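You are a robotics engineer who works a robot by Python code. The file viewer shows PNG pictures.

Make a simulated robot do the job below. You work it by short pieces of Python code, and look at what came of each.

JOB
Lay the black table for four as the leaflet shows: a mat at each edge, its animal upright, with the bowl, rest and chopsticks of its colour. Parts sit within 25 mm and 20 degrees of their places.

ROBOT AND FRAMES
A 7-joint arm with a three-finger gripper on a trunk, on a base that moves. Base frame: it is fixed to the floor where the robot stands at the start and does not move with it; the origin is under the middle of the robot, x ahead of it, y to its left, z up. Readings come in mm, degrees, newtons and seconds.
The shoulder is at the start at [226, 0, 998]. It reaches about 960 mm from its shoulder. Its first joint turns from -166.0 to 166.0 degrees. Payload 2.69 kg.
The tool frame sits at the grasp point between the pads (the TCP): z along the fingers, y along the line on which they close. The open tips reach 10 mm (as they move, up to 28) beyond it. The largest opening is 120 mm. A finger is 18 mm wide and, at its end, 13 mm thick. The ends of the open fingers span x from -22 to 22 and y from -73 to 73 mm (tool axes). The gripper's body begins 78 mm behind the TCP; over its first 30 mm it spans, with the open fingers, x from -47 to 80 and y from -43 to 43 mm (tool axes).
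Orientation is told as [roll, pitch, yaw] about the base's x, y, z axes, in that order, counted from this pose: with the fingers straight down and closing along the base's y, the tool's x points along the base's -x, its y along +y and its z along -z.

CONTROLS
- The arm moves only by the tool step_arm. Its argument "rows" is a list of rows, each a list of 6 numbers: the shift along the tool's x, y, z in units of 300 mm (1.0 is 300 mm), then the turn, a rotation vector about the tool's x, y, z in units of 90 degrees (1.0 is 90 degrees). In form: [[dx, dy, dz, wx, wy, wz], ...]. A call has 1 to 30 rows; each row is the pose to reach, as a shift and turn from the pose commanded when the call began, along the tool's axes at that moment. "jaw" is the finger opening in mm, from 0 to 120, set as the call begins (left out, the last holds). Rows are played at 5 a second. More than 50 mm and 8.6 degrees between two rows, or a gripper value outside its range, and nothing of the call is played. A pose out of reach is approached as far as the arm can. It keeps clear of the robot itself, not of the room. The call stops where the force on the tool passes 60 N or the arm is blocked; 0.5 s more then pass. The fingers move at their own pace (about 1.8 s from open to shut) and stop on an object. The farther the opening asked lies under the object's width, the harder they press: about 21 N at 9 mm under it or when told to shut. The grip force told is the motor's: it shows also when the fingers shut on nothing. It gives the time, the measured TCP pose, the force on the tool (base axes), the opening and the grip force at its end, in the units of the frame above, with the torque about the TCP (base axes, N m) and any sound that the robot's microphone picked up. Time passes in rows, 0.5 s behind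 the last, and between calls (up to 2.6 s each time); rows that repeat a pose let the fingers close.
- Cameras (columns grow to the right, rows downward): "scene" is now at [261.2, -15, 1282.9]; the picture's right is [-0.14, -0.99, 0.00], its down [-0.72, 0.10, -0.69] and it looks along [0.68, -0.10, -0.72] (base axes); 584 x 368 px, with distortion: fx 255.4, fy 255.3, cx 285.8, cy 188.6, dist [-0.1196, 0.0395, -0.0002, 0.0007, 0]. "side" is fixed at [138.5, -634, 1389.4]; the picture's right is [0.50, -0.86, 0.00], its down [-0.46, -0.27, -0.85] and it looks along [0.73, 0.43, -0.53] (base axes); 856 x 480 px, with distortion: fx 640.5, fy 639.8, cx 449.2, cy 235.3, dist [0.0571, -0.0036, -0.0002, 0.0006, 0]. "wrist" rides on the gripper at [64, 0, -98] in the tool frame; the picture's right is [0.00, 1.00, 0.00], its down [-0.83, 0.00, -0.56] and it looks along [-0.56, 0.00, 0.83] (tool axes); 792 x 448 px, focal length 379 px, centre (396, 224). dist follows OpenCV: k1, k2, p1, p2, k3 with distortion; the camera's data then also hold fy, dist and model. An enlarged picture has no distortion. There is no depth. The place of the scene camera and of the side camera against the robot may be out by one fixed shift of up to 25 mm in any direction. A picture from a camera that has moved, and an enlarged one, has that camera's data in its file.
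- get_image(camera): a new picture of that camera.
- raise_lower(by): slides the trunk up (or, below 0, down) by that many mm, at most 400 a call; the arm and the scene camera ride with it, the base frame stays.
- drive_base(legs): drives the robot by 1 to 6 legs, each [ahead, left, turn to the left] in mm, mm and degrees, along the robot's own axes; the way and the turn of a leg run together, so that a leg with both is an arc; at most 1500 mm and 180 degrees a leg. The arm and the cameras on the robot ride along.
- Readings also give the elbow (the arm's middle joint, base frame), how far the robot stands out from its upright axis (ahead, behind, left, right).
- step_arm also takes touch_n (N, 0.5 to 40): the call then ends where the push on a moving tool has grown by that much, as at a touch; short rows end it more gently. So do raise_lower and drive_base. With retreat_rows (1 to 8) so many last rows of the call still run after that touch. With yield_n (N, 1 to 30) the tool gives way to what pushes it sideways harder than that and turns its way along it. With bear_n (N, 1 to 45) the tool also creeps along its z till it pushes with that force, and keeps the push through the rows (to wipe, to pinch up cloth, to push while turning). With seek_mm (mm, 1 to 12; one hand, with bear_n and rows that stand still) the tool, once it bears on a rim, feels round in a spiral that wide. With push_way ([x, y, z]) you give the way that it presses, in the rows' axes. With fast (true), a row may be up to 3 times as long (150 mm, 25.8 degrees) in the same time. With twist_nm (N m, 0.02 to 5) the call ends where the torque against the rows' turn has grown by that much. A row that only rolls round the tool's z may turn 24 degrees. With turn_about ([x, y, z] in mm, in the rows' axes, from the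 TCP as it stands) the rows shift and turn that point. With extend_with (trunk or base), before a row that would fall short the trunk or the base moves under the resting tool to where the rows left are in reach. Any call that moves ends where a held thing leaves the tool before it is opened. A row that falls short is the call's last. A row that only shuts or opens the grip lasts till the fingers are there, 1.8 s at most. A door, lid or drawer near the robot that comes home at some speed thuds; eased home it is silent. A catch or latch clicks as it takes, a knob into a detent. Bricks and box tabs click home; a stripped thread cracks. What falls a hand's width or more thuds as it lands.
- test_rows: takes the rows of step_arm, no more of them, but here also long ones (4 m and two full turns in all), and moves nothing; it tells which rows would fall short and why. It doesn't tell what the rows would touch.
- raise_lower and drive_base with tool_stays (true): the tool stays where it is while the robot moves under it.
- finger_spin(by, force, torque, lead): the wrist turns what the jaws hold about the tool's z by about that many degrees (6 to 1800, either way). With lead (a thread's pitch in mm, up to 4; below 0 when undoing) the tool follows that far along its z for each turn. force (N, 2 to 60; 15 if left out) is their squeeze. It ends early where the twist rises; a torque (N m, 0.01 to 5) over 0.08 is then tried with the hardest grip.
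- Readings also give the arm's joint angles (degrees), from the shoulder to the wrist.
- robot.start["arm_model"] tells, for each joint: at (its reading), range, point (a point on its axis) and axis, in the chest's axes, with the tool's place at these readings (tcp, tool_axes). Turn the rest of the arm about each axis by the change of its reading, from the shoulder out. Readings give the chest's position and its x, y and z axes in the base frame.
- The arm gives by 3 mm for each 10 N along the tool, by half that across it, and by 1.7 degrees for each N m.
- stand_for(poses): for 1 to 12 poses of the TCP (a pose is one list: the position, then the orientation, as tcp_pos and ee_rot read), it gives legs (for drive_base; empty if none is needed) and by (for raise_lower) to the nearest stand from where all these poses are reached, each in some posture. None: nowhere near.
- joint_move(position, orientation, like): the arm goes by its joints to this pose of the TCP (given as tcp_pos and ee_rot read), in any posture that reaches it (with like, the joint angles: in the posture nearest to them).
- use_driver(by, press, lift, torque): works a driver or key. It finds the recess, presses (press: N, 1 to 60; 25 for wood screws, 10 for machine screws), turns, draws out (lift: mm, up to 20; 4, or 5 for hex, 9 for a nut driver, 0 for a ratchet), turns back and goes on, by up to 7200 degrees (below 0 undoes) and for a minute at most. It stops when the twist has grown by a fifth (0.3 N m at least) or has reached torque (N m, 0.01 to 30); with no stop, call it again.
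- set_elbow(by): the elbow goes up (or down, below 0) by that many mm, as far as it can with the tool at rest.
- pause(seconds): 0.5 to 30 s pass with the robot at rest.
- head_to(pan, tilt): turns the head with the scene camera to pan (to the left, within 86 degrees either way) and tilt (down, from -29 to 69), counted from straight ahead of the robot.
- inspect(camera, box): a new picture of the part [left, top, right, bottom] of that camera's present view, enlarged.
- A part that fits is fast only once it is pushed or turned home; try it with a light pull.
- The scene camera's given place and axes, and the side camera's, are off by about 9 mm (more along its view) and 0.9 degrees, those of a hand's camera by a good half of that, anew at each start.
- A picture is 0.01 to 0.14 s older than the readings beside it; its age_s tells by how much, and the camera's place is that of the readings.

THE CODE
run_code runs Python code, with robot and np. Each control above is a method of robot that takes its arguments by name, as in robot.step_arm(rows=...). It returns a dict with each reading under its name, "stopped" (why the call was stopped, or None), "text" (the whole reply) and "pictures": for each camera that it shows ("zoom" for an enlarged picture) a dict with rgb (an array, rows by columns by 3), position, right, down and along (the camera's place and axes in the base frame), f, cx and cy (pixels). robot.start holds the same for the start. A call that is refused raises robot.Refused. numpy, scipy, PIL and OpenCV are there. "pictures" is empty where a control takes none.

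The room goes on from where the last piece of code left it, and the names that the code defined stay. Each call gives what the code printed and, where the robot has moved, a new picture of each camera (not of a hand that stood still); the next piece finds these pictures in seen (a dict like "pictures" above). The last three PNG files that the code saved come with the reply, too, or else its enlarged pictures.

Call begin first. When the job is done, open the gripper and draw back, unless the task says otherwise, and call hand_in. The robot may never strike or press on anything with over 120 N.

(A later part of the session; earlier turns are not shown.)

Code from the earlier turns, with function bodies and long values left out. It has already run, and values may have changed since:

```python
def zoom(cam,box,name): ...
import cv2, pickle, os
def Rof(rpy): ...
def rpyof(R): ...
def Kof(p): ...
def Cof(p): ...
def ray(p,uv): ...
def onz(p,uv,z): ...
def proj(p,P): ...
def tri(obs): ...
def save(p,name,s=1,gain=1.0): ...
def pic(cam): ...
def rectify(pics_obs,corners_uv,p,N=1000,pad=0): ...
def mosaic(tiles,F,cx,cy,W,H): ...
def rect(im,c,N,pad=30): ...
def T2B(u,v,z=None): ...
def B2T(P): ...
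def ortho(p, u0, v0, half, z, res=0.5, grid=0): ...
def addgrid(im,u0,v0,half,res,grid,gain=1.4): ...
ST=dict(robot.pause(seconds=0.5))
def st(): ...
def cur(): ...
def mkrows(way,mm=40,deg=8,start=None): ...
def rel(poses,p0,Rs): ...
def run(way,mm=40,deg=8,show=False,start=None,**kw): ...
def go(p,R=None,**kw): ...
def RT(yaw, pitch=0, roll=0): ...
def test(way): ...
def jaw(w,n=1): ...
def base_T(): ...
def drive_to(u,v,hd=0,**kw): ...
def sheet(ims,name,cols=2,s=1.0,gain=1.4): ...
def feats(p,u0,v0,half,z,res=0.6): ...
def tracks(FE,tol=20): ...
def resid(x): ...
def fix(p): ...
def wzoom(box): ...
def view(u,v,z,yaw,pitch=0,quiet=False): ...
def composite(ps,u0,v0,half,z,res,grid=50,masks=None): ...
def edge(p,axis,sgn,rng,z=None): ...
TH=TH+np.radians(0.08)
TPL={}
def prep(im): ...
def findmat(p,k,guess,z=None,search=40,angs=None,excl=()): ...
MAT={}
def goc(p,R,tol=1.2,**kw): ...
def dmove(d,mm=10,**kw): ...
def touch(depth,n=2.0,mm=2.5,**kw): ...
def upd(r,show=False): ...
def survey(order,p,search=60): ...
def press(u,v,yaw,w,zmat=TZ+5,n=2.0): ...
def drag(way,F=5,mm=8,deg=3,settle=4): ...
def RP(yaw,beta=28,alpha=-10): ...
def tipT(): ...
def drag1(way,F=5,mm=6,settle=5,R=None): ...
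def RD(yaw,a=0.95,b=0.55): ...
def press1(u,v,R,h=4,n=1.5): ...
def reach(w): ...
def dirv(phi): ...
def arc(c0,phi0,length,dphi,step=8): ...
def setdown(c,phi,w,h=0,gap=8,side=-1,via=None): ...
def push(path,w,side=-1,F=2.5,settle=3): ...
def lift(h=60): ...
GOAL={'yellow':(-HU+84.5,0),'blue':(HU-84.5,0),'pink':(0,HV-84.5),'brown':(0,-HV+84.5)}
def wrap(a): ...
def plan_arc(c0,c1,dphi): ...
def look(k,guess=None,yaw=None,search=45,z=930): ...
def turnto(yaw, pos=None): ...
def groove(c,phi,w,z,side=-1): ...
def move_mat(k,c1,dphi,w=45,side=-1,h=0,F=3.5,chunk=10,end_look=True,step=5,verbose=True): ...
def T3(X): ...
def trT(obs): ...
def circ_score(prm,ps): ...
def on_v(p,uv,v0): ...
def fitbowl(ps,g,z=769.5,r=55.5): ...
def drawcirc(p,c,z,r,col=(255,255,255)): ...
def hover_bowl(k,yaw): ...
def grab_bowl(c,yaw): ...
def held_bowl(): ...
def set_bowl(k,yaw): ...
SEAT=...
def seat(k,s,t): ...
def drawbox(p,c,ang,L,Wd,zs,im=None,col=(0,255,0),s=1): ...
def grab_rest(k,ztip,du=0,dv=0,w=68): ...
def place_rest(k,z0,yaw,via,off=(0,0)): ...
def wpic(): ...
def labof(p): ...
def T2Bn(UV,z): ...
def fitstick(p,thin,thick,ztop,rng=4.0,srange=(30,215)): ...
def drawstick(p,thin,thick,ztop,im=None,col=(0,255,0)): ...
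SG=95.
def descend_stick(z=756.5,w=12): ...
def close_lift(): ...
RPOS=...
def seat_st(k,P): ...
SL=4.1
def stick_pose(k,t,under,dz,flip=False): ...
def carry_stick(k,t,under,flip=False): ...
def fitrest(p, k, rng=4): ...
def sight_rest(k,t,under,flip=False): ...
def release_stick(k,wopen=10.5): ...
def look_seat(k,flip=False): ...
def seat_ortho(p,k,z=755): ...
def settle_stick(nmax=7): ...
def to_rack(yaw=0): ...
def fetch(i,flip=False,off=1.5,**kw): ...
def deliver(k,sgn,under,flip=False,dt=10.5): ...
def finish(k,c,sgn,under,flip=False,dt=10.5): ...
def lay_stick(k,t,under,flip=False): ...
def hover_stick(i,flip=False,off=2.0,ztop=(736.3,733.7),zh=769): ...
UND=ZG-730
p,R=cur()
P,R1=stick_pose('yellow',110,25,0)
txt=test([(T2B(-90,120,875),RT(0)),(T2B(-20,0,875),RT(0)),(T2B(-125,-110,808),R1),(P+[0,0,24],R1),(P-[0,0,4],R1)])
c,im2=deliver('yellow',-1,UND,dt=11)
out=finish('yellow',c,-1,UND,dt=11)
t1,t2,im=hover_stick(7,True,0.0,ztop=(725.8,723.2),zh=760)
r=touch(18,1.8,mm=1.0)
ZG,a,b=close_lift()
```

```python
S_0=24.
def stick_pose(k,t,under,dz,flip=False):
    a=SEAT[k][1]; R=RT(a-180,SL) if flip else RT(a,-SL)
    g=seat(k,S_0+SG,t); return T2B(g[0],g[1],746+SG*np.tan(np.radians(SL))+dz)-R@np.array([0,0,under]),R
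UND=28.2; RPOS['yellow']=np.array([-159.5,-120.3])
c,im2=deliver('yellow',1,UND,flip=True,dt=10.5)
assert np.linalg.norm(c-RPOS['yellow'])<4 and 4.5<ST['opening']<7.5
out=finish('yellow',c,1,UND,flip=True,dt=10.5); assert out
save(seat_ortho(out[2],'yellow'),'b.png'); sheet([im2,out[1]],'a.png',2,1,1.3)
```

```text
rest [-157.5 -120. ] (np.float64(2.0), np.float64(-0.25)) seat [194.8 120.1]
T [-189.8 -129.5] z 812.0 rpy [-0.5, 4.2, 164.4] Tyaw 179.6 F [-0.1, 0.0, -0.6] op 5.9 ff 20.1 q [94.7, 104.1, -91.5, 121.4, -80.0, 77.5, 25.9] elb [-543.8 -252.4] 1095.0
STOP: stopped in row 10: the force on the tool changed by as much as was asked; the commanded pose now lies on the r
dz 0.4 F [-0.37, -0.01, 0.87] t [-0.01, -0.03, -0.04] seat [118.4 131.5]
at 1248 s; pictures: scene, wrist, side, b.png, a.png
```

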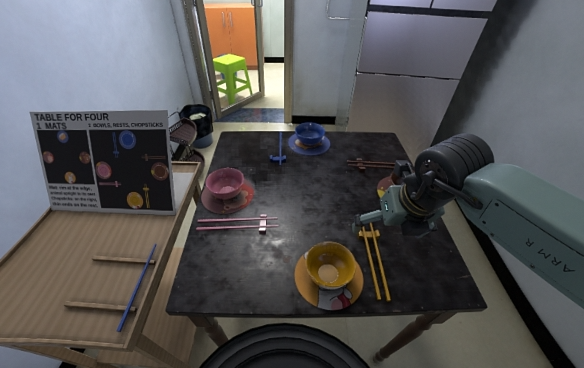

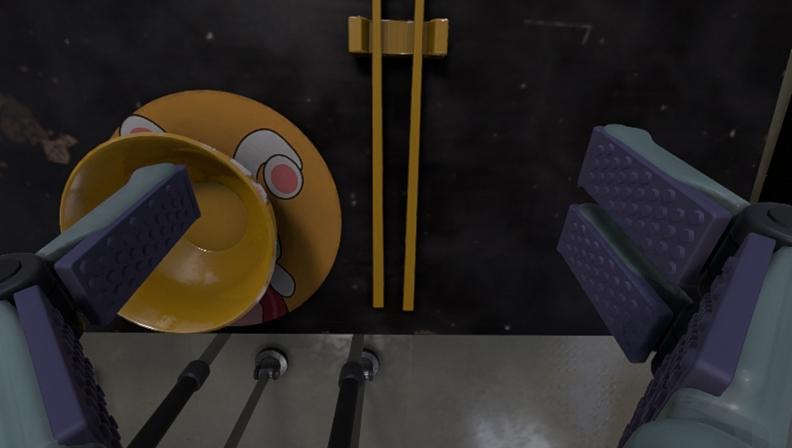

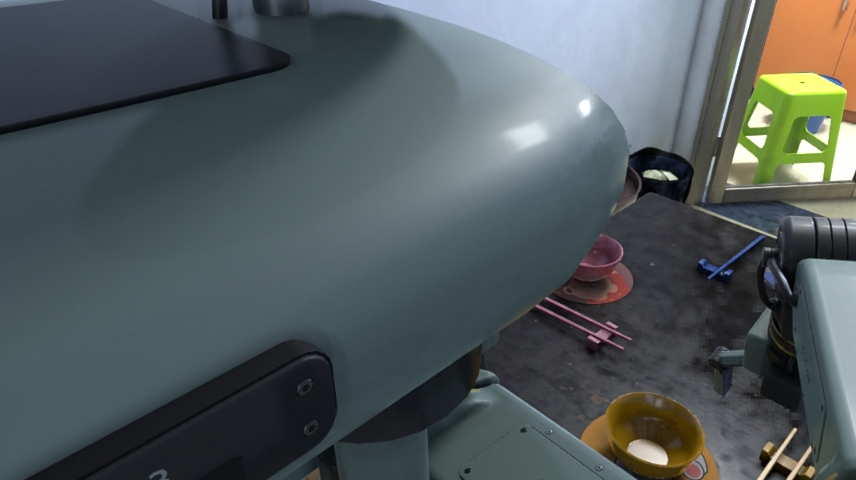

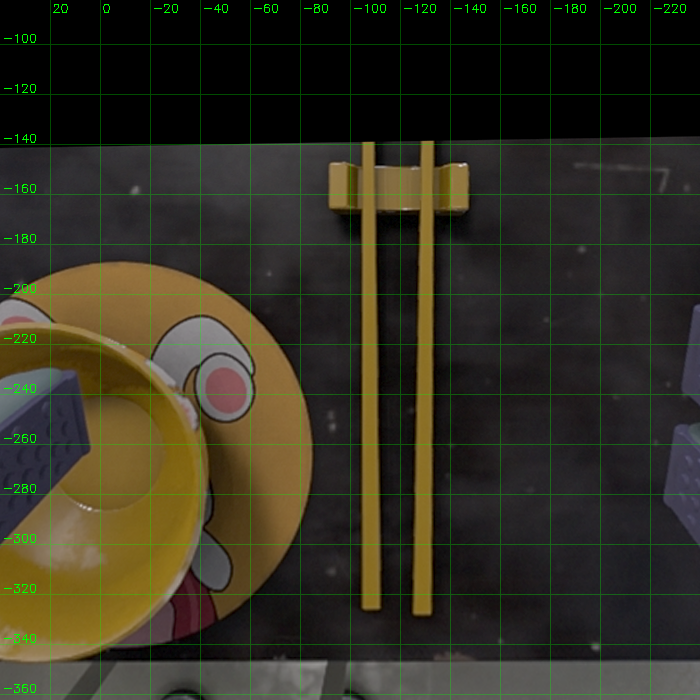

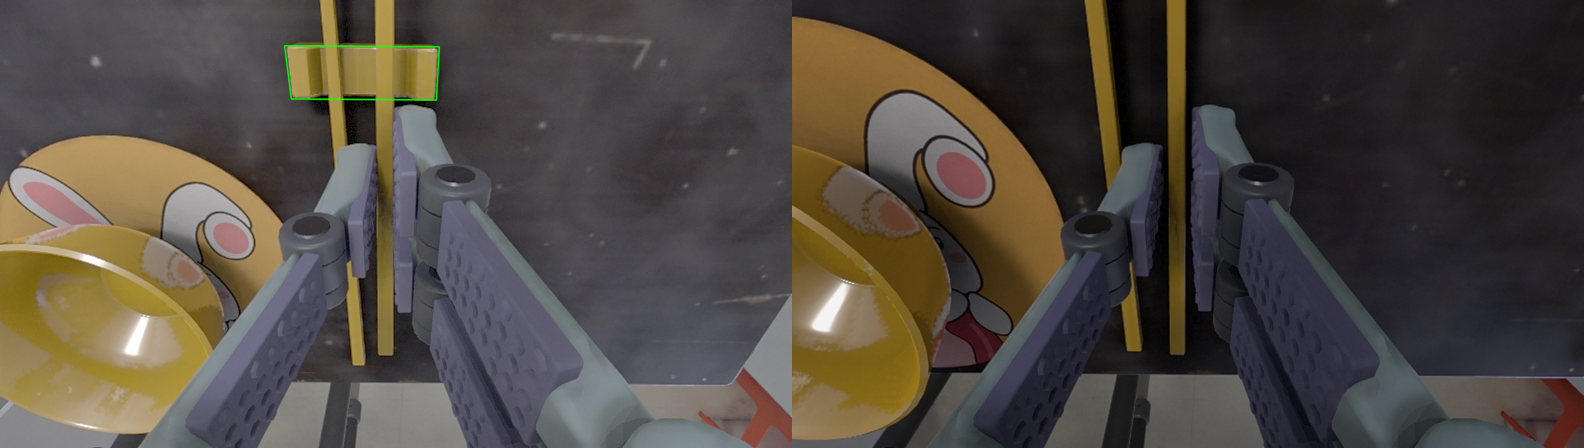

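```python
S_0=21.
def tidy(k,flip=False,tc=None,w1=20.0):
    t=seat_st(k,RPOS[k])[1] if tc is None else tc
    P,R=stick_pose(k,t,25.5,0,flip)
    turnto(rpyof(R)[2]-np.degrees(TH),np.r_[P[:2],875]); jaw(46)
    goc(P+[0,0,22],R,mm=15,tol=1.0); upd(robot.pause(seconds=0.5)); a=wpic()
    r=go(P,R,mm=1.5,touch_n=2.0)
    if r['stopped']:
        dmove([0,0,80],mm=20); return a,a,look_seat(k,flip)
    jaw(w1,4); print('op',ST['opening'],ST['finger_force']); b=wpic(); jaw(34,3)
    dmove([0,0,14],mm=3); dmove([0,0,70],mm=20)
    return a,b,look_seat(k,flip)
a,b,p=tidy('yellow',True); sheet([a,b],'a.png',2,1,1.5); save(seat_ortho(p,'yellow'),'b.png')
```

```text
op 20.3 0.0
at 1265 s; pictures: scene, wrist, side, a.png, b.png
```

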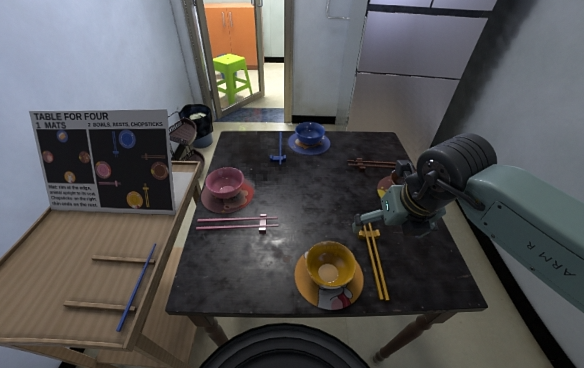

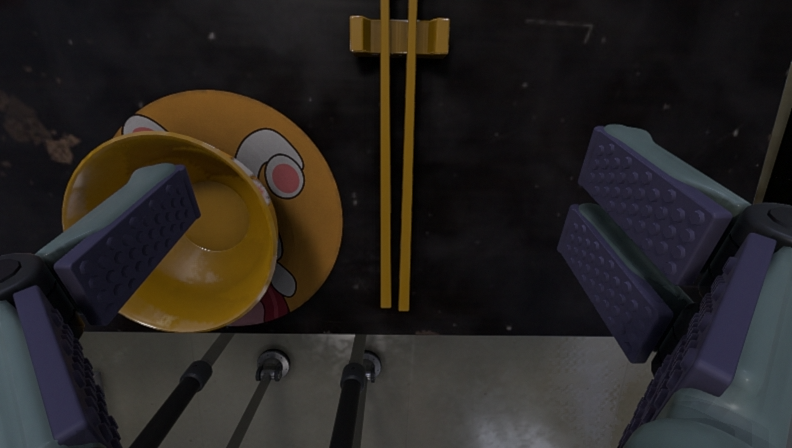

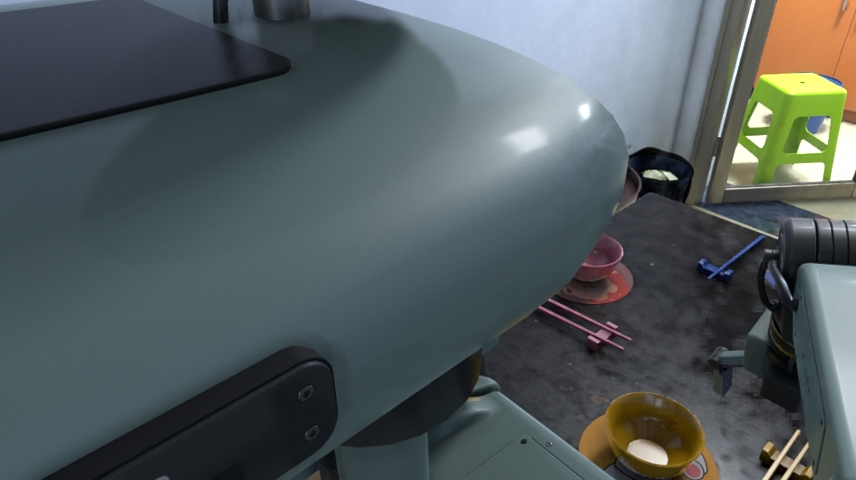

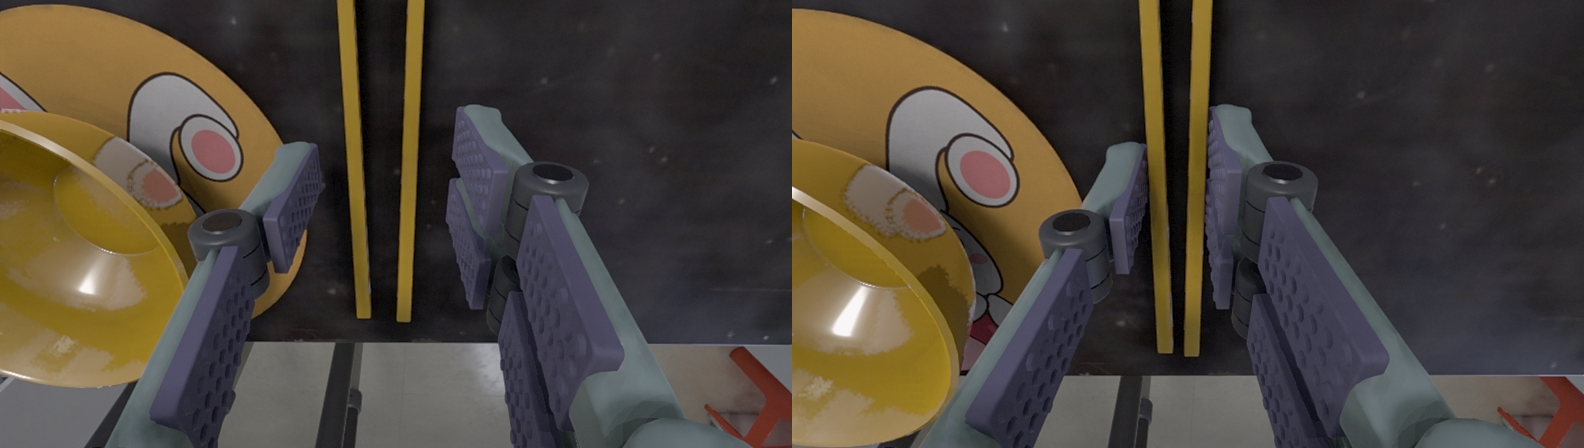

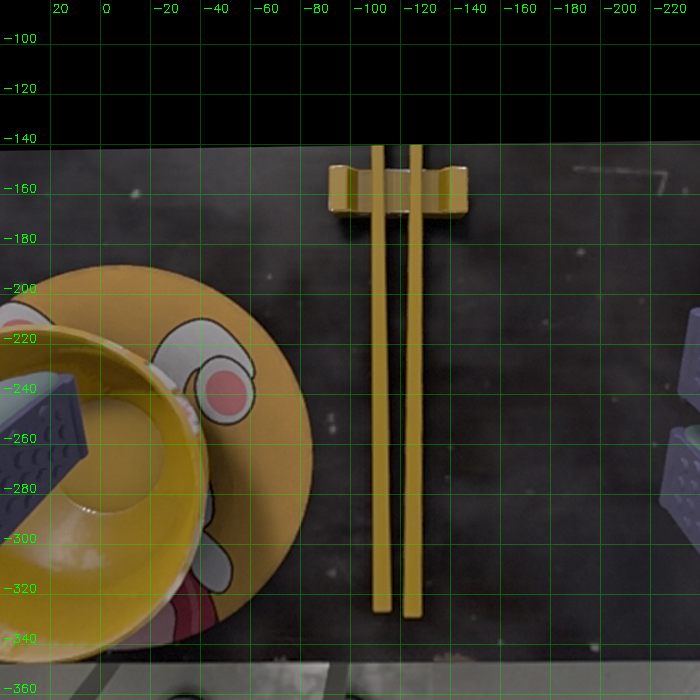

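```python
to_rack()
drive_to(-660,150,0)
ZG,im,a,b=fetch(6,off=1.0)
assert ZG and 4.5<ST['opening']<7.5
UND=ZG-730; RPOS['blue']=np.array([157.8,121.3])
c,im2=deliver('blue',1,UND,dt=12)
sheet([im,a,b,im2],'a.png',2,1,1.3)
```

```text
base (array([-657.1,  153.7]), np.float64(-0.6799999999999997)) [645.0, 306.0, 314.0, 306.0]
  tool error [ 1.2 -0.7 -0.1] yaw -0.3
  tool error [ 1.2 -0.7 -0.1] yaw -0.3
  tool error [3.5 1.6 0.3] yaw -0.4
  tool error [ 2.3 -0.1 -1.1] yaw -0.4
T [-297.8  446. ] z 755.6 rpy [0.0, -0.4, -16.8] Tyaw -1.6 F [0.5, 0.8, 0.3] op 12.3 ff 0.0 q [1.1, 103.1, -97.7, 137.4, -86.9, 75.5, -43.8] elb [-81.7 170.2] 1083.0
[0.42, -0.17, 0.25]
op 6.1 20.0 z0 755.55
rest [157.3 121. ] (np.float64(0.5), np.float64(-0.25)) seat [195. 121.]
T [128.  133.3] z 807.4 rpy [-0.1, -4.0, 164.5] Tyaw 179.7 F [-0.9, 0.8, 0.0] op 6.1 ff 20.5 q [42.8, 103.1, -98.3, 84.8, -73.5, 86.2, 39.7] elb [-152.6  -67.8] 1078.7
at 1307 s; pictures: scene, wrist, side, a.png
```

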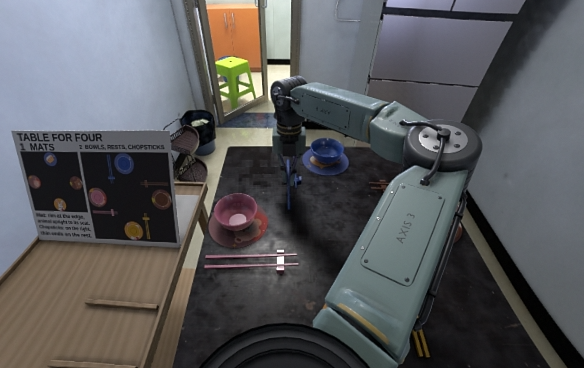

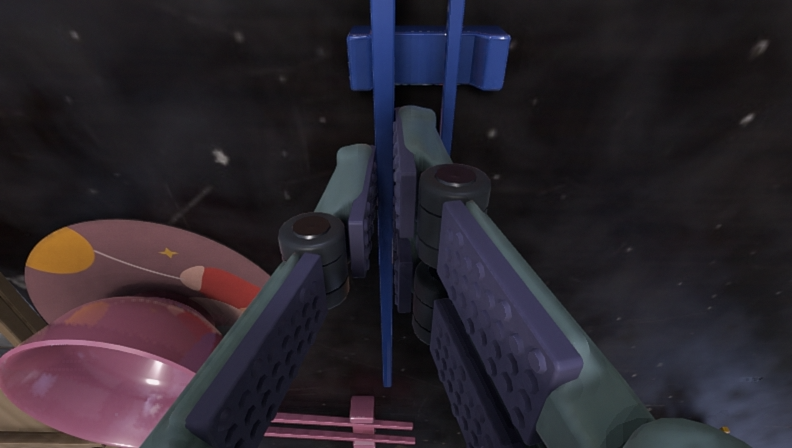

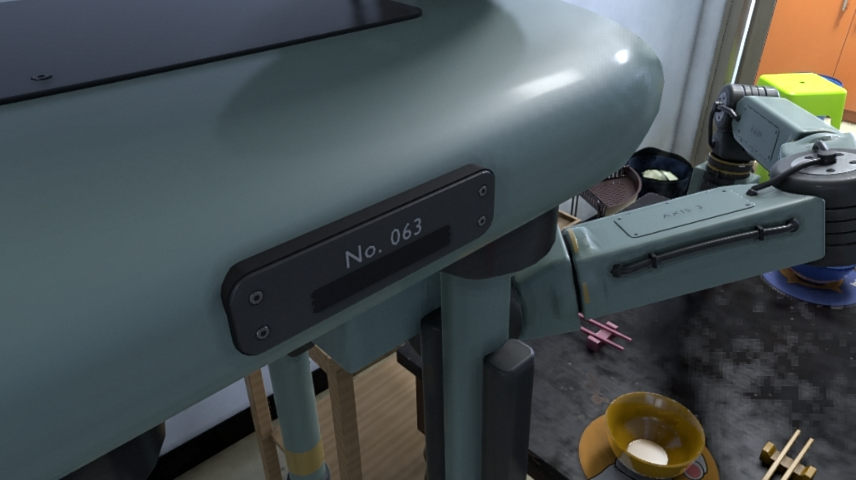

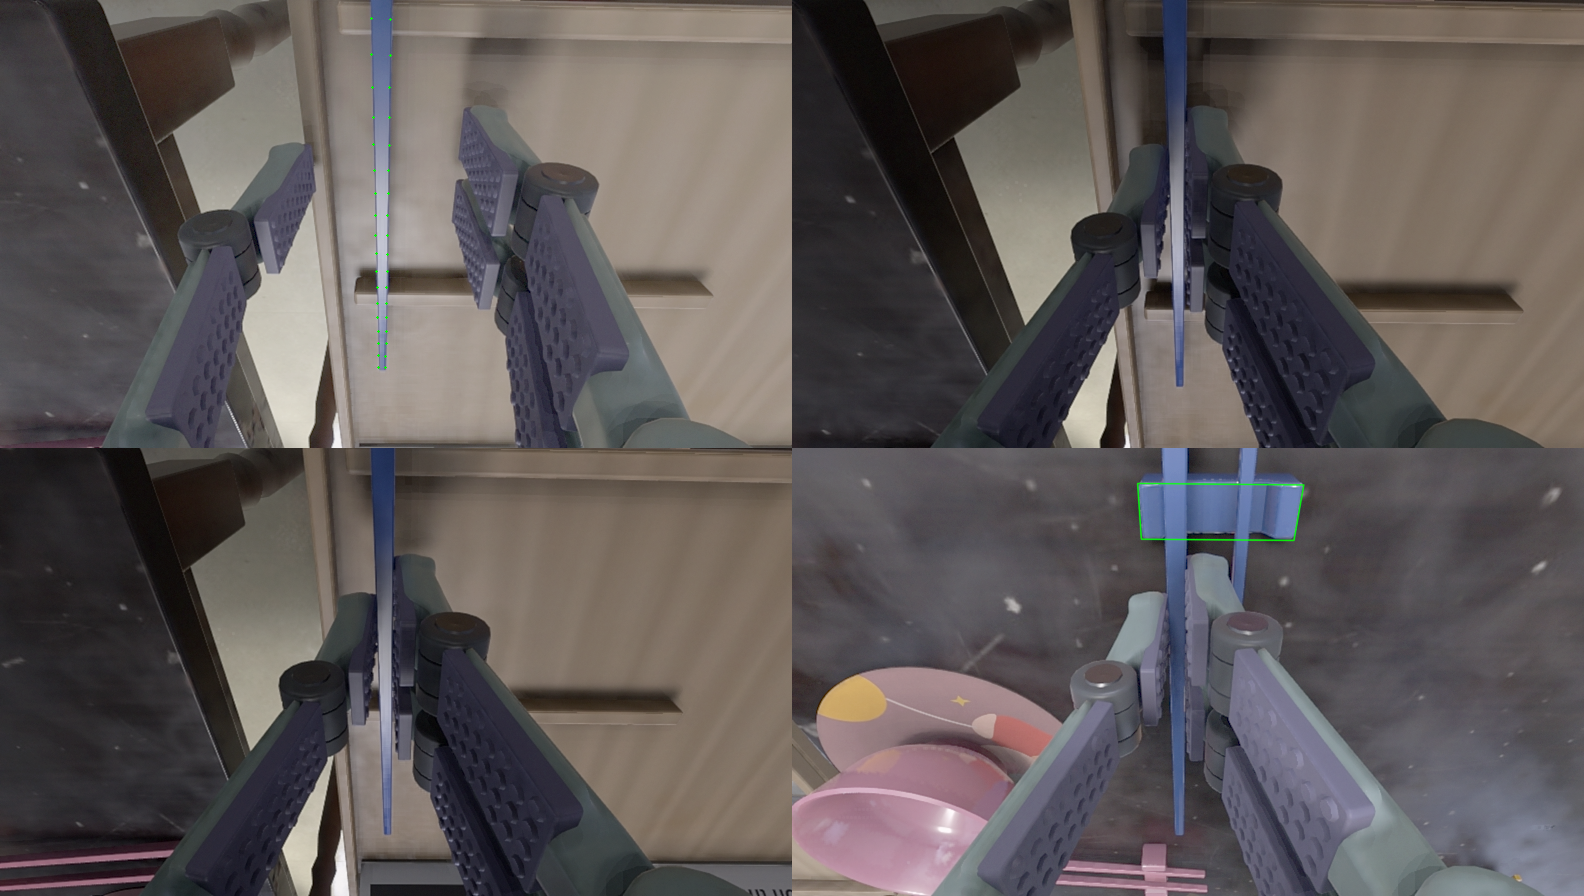

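```python
S_0=23.
out=finish('blue',c,1,UND,dt=11.5); S_0=21.; assert out
save(seat_ortho(out[2],'blue'),'b.png'); sheet([out[0],out[1]],'a.png',2,1,1.3)
```

```text
STOP: stopped in row 10: the force on the tool changed by as much as was asked; the commanded pose now lies on the r
dz -0.2 F [-0.17, 0.54, 0.32] t [0.0, 0.03, 0.0] seat [117.1 132.7]
  z 778.1 [-0.17, 0.12, 0.27] [0.07, 0.02, -0.01]
  z 778.1 [0.55, -0.51, 2.21] [0.08, 0.14, -0.03]
at 1322 s; pictures: scene, wrist, side, b.png, a.png
```

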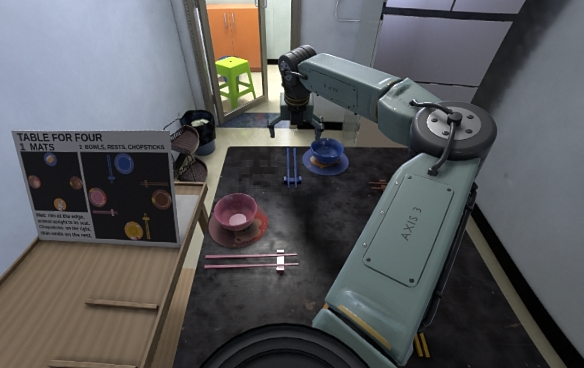

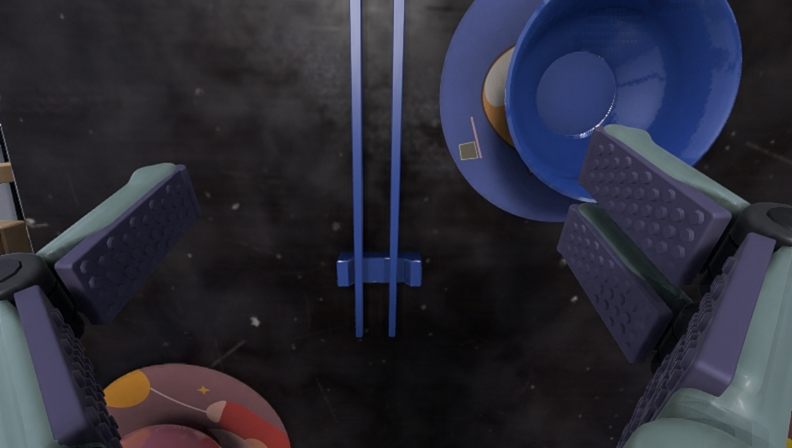

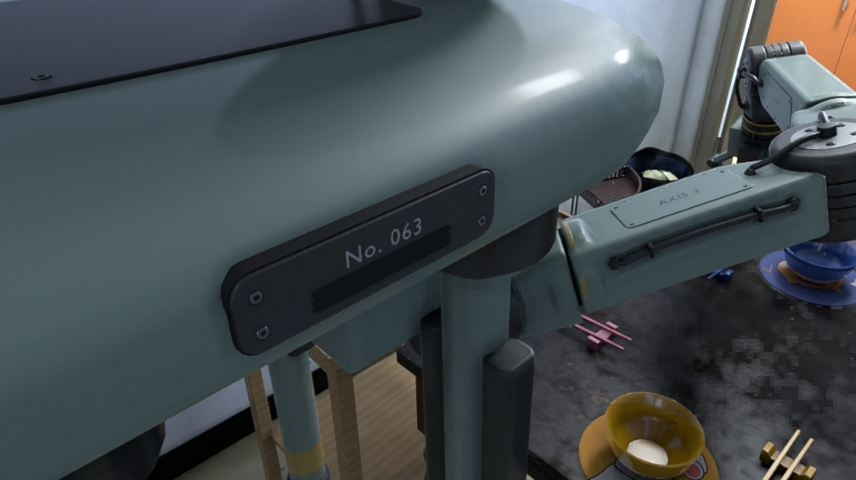

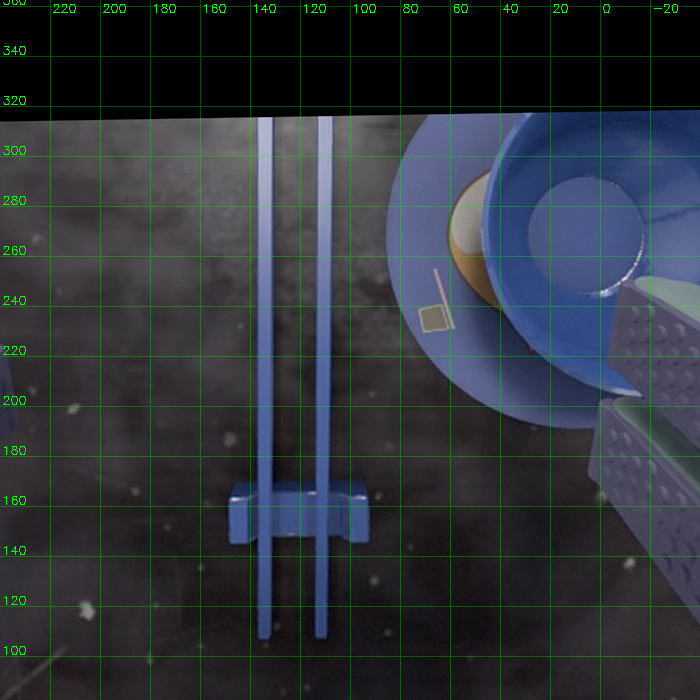

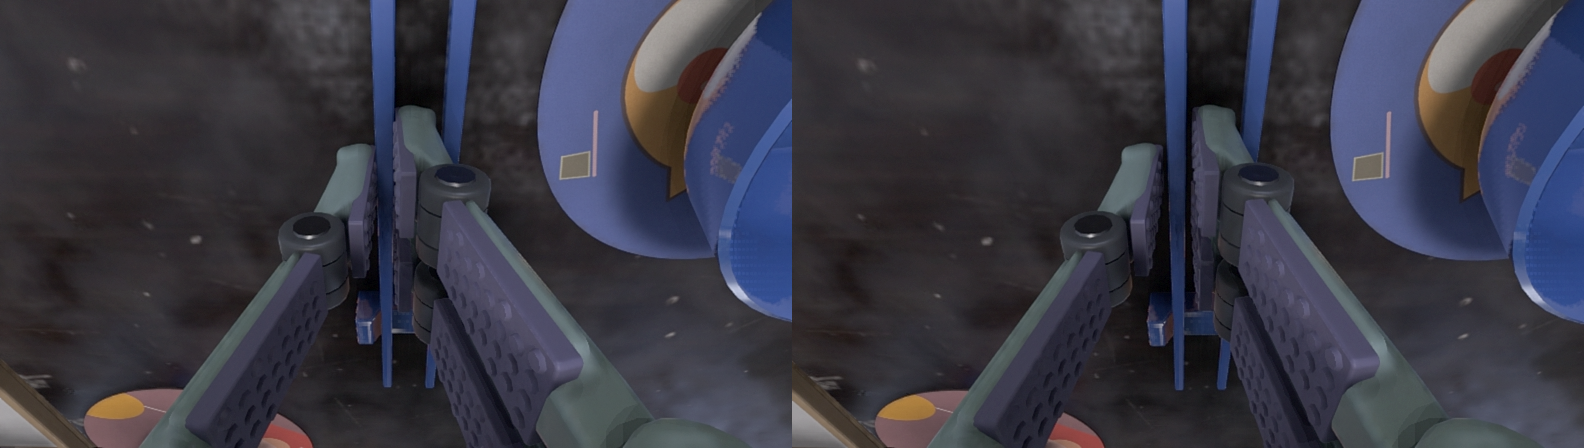

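```python
TI={}
TI['blue']=tidy('blue',tc=121.5)
turnto(-220,T2B(60,0,885)); TI['brown']=tidy('brown',tc=123.5)
turnto(-150,T2B(-20,0,885)); TI['pink']=tidy('pink',tc=122.5)
sheet([seat_ortho(TI[k][2],k) for k in TI],'a.png',3,0.9,1)
```

```text
op 20.4 0.1
op 20.3 0.0
op 19.5 0.0
at 1380 s; pictures: scene, wrist, side, a.png
```

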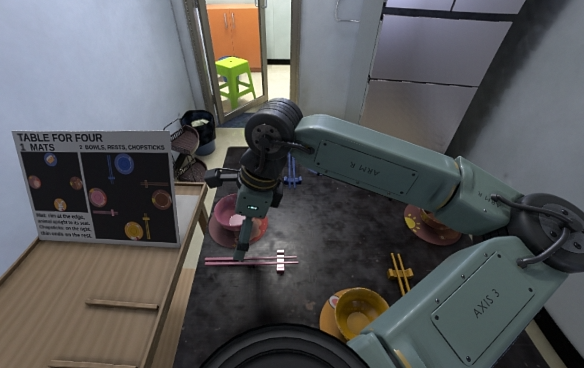

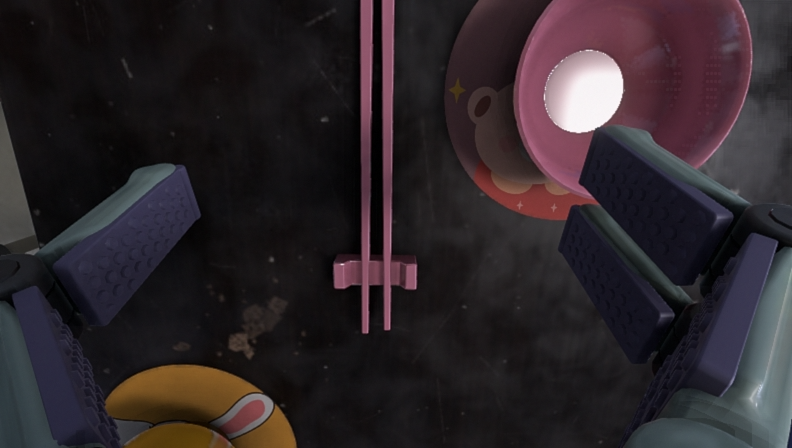

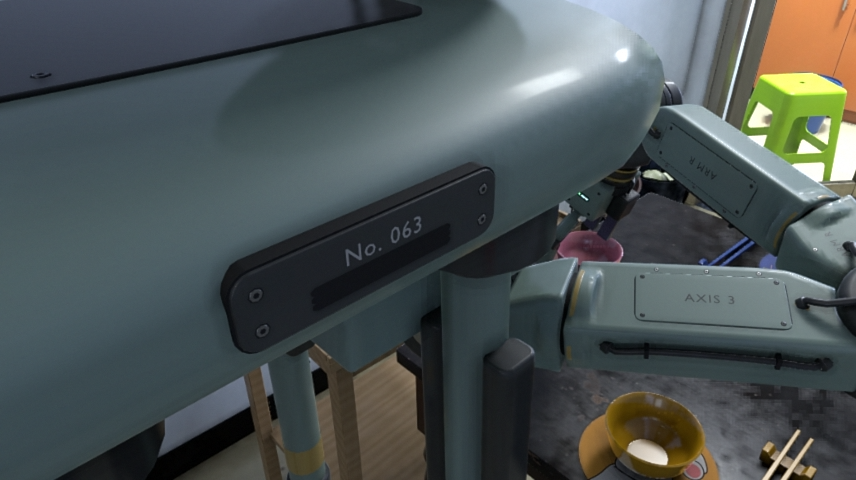

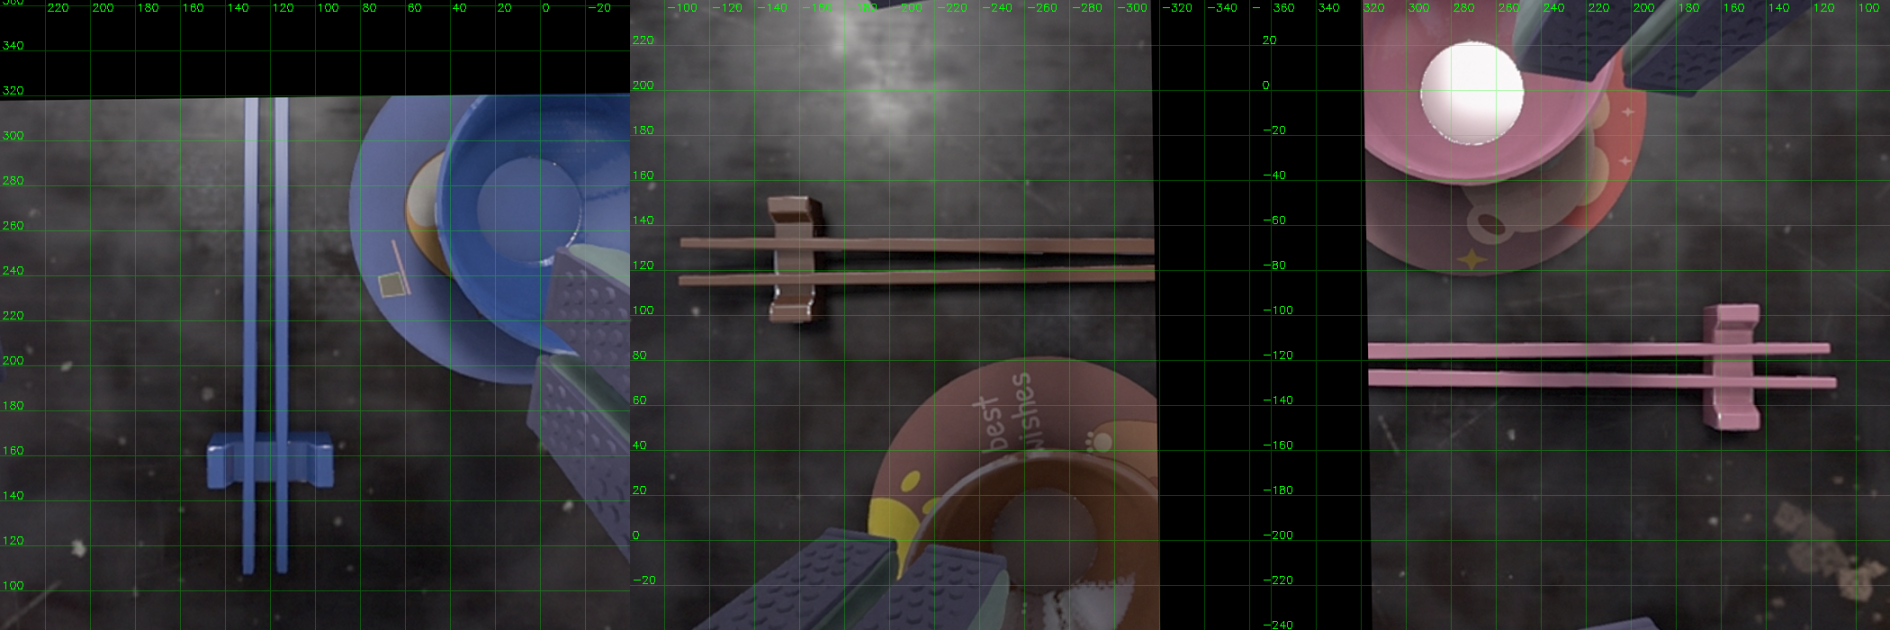

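```python
print(st())
```

```text
T [-114.9  229.7] z 881.0 rpy [-0.2, 17.6, -105.1] Tyaw -89.9 F [-0.5, 0.6, -0.3] op 120.3 ff 0.1 q [65.4, 94.1, -72.1, 135.7, -68.4, 82.7, -18.3] elb [-255.2 -166.4] 1039.2
None
at 1380 s; pictures: none, as the robot has not moved
```

```python
go(T2B(-120,150,1000),RT(-90))
st()
pa=view(-120,150,1050,-90,0)
from PIL import Image
Image.fromarray(pa['rgb']).save('/tmp/fin_a.png')
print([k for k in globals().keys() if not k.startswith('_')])
```

```text
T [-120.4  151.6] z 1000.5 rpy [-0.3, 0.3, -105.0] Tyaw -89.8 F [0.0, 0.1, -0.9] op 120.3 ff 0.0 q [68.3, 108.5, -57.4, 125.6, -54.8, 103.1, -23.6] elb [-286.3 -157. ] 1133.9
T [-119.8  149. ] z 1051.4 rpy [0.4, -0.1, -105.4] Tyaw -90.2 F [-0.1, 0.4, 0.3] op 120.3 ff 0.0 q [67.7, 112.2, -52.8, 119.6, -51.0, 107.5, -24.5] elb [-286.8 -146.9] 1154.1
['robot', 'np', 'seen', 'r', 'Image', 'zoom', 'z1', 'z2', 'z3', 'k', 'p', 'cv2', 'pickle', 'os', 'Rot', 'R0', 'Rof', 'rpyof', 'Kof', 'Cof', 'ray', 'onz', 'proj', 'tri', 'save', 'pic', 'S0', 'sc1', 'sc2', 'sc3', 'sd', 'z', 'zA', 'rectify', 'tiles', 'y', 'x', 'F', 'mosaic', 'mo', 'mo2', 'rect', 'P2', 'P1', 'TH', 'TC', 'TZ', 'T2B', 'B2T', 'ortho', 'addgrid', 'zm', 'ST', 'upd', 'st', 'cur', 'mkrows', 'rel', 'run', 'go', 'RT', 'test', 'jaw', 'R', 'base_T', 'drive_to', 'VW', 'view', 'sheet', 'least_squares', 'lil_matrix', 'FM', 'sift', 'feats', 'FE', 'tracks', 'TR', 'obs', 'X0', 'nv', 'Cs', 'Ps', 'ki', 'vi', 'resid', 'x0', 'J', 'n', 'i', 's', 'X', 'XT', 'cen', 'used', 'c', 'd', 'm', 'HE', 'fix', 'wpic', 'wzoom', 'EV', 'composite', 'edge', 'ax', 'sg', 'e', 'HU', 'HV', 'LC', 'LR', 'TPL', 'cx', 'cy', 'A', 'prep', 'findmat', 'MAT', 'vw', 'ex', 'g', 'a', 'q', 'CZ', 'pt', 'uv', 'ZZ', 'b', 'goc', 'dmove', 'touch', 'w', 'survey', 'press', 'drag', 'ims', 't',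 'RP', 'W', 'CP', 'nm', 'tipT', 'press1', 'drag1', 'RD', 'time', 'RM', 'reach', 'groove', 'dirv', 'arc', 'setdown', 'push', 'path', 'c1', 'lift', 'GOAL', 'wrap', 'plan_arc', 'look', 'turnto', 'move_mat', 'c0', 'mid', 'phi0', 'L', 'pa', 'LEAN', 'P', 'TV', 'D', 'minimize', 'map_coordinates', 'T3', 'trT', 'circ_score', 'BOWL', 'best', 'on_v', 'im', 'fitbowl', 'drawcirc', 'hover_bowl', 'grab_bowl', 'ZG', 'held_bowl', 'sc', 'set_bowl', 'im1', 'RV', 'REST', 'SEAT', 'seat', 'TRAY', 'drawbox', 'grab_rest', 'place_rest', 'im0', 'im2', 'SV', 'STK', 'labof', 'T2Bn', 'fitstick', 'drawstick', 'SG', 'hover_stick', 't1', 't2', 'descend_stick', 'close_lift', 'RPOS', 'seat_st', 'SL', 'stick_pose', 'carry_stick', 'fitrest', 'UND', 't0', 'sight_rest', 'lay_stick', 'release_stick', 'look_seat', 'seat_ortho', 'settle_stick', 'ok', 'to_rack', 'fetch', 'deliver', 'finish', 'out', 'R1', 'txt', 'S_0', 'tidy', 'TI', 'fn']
at 1383 s; pictures: scene, wrist, side, fin_a.png
```

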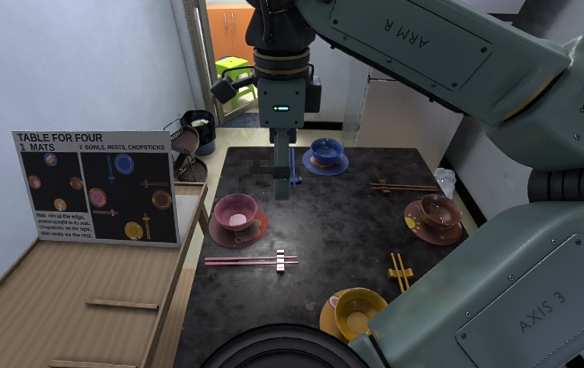

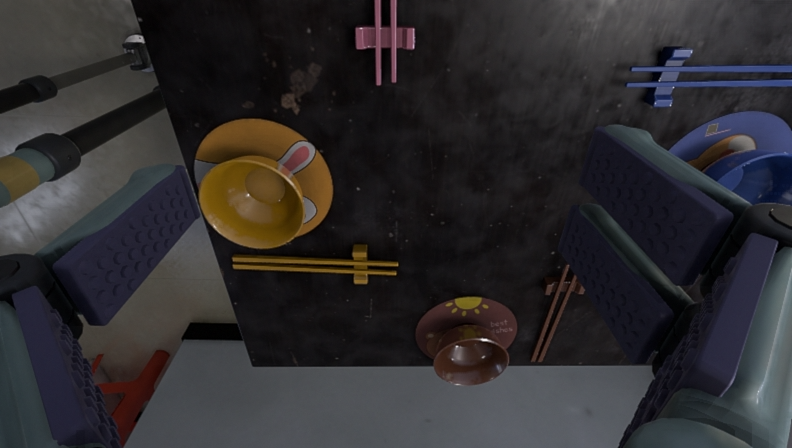

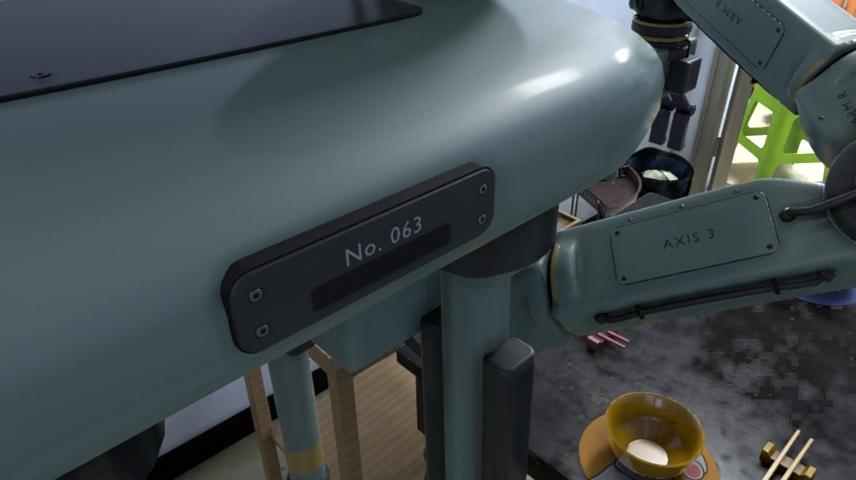

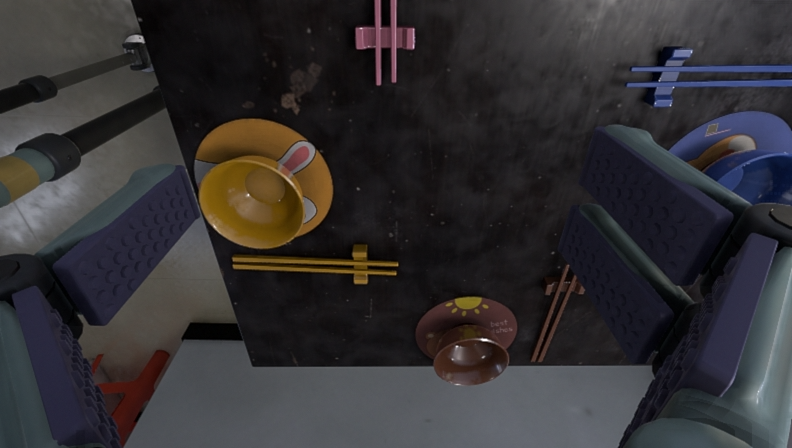

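```python
z=robot.inspect(camera='scene',box=[10,125,190,250])
z2=robot.inspect(camera='scene',box=[25,150,90,215])
print(os.listdir('/tmp'))
print({k:(v if not hasattr(v,'shape') else v.shape) for k,v in TPL.items()} if isinstance(TPL,dict) else type(TPL))
print(GOAL)
```

```text
['fin_a.png']
{'yellow': (360, 360, 3), 'pink': (360, 360, 3), 'blue': (360, 360, 3), 'brown': (360, 360, 3)}
{'yellow': (-267.8, 0), 'blue': (267.8, 0), 'pink': (0, 270.2), 'brown': (0, -270.2)}
at 1383 s; pictures: 1456_zoom.png, 1457_zoom.png
```

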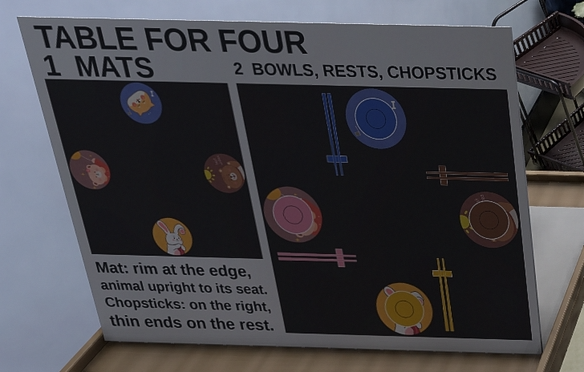

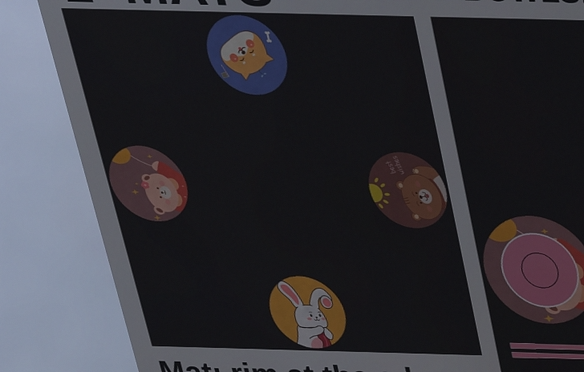

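```python
ims_=[]
for k,rot in (('yellow',0),('pink',1),('blue',2),('brown',3)):
    t=TPL[k]
    t=np.clip(t.astype(float)*1.0,0,255).astype(np.uint8)
    ims_.append(np.ascontiguousarray(np.rot90(t,rot)))
row0=np.hstack([TPL[k] for k in ('yellow','pink','blue','brown')]).astype(np.uint8)
row1=np.hstack(ims_)
o=np.vstack([row0,row1]).astype(float)
o=np.clip(o*255/np.percentile(o,99.5),0,255).astype(np.uint8)
Image.fromarray(o).save('/tmp/tpl.png')
print(MAT)
```

```text
{'brown': (array([   0. , -269.2]), -2.0), 'blue': (array([268.3,   4.5]), -6.5), 'yellow': (array([-266.7,   -4.5]), 5.0), 'pink': (array([ -0.8, 269.7]), -0.5)}
at 1383 s; pictures: tpl.png
```

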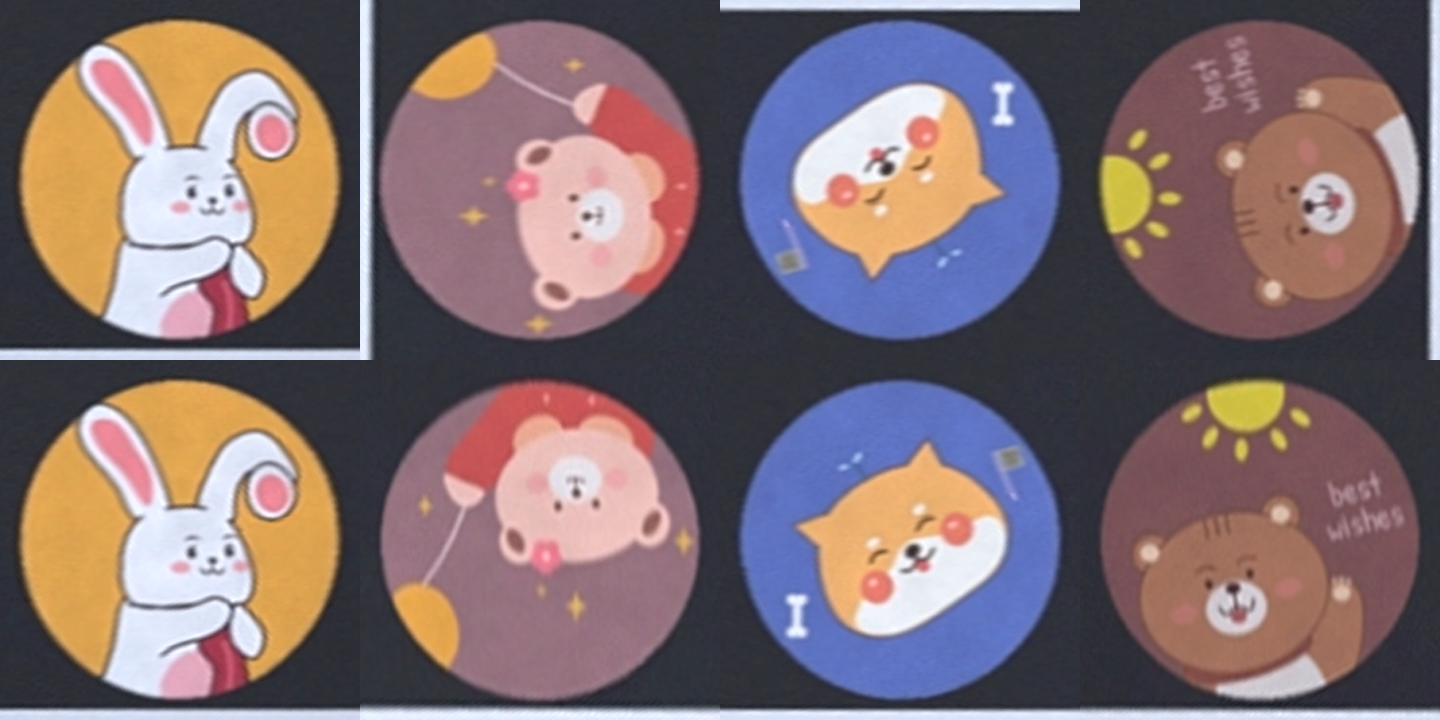

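```python
drive_to(-850,150,0)
st()
z=robot.inspect(camera='scene',box=[150,90,480,330])
```

```text
base (array([-842.9,  153.6]), np.float64(-0.6799999999999997)) [621.0, 306.0, 306.0, 356.0]
T [-302.6  151.1] z 1051.1 rpy [0.5, -0.1, -105.7] Tyaw -90.5 F [0.0, -0.3, -0.4] op 120.3 ff 0.1 q [67.7, 112.2, -52.8, 119.6, -51.0, 107.5, -24.5] elb [-471.2 -142.1] 1155.5
at 1384 s; pictures: scene, wrist, side, 1459_zoom.png
```

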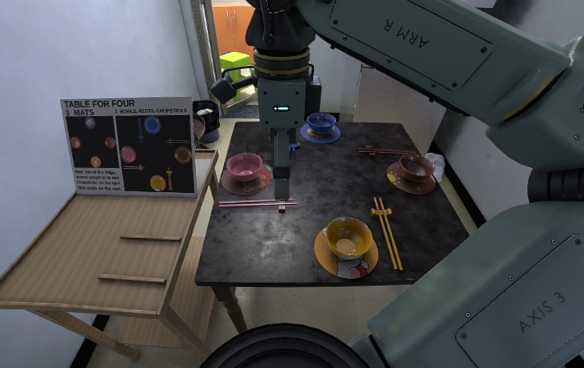

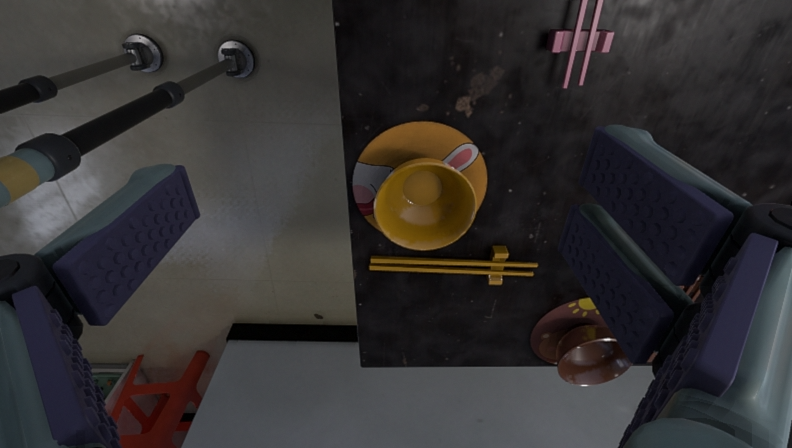

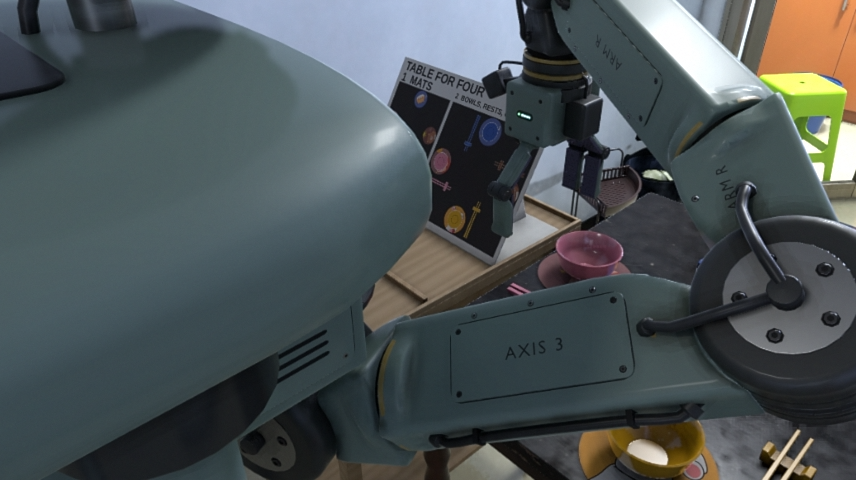

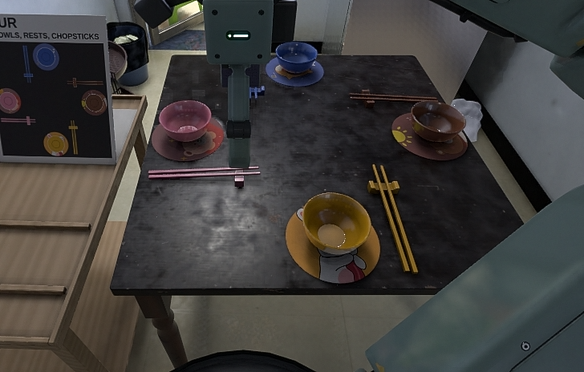

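Request:
hand_in()

```text
Handed in.
```

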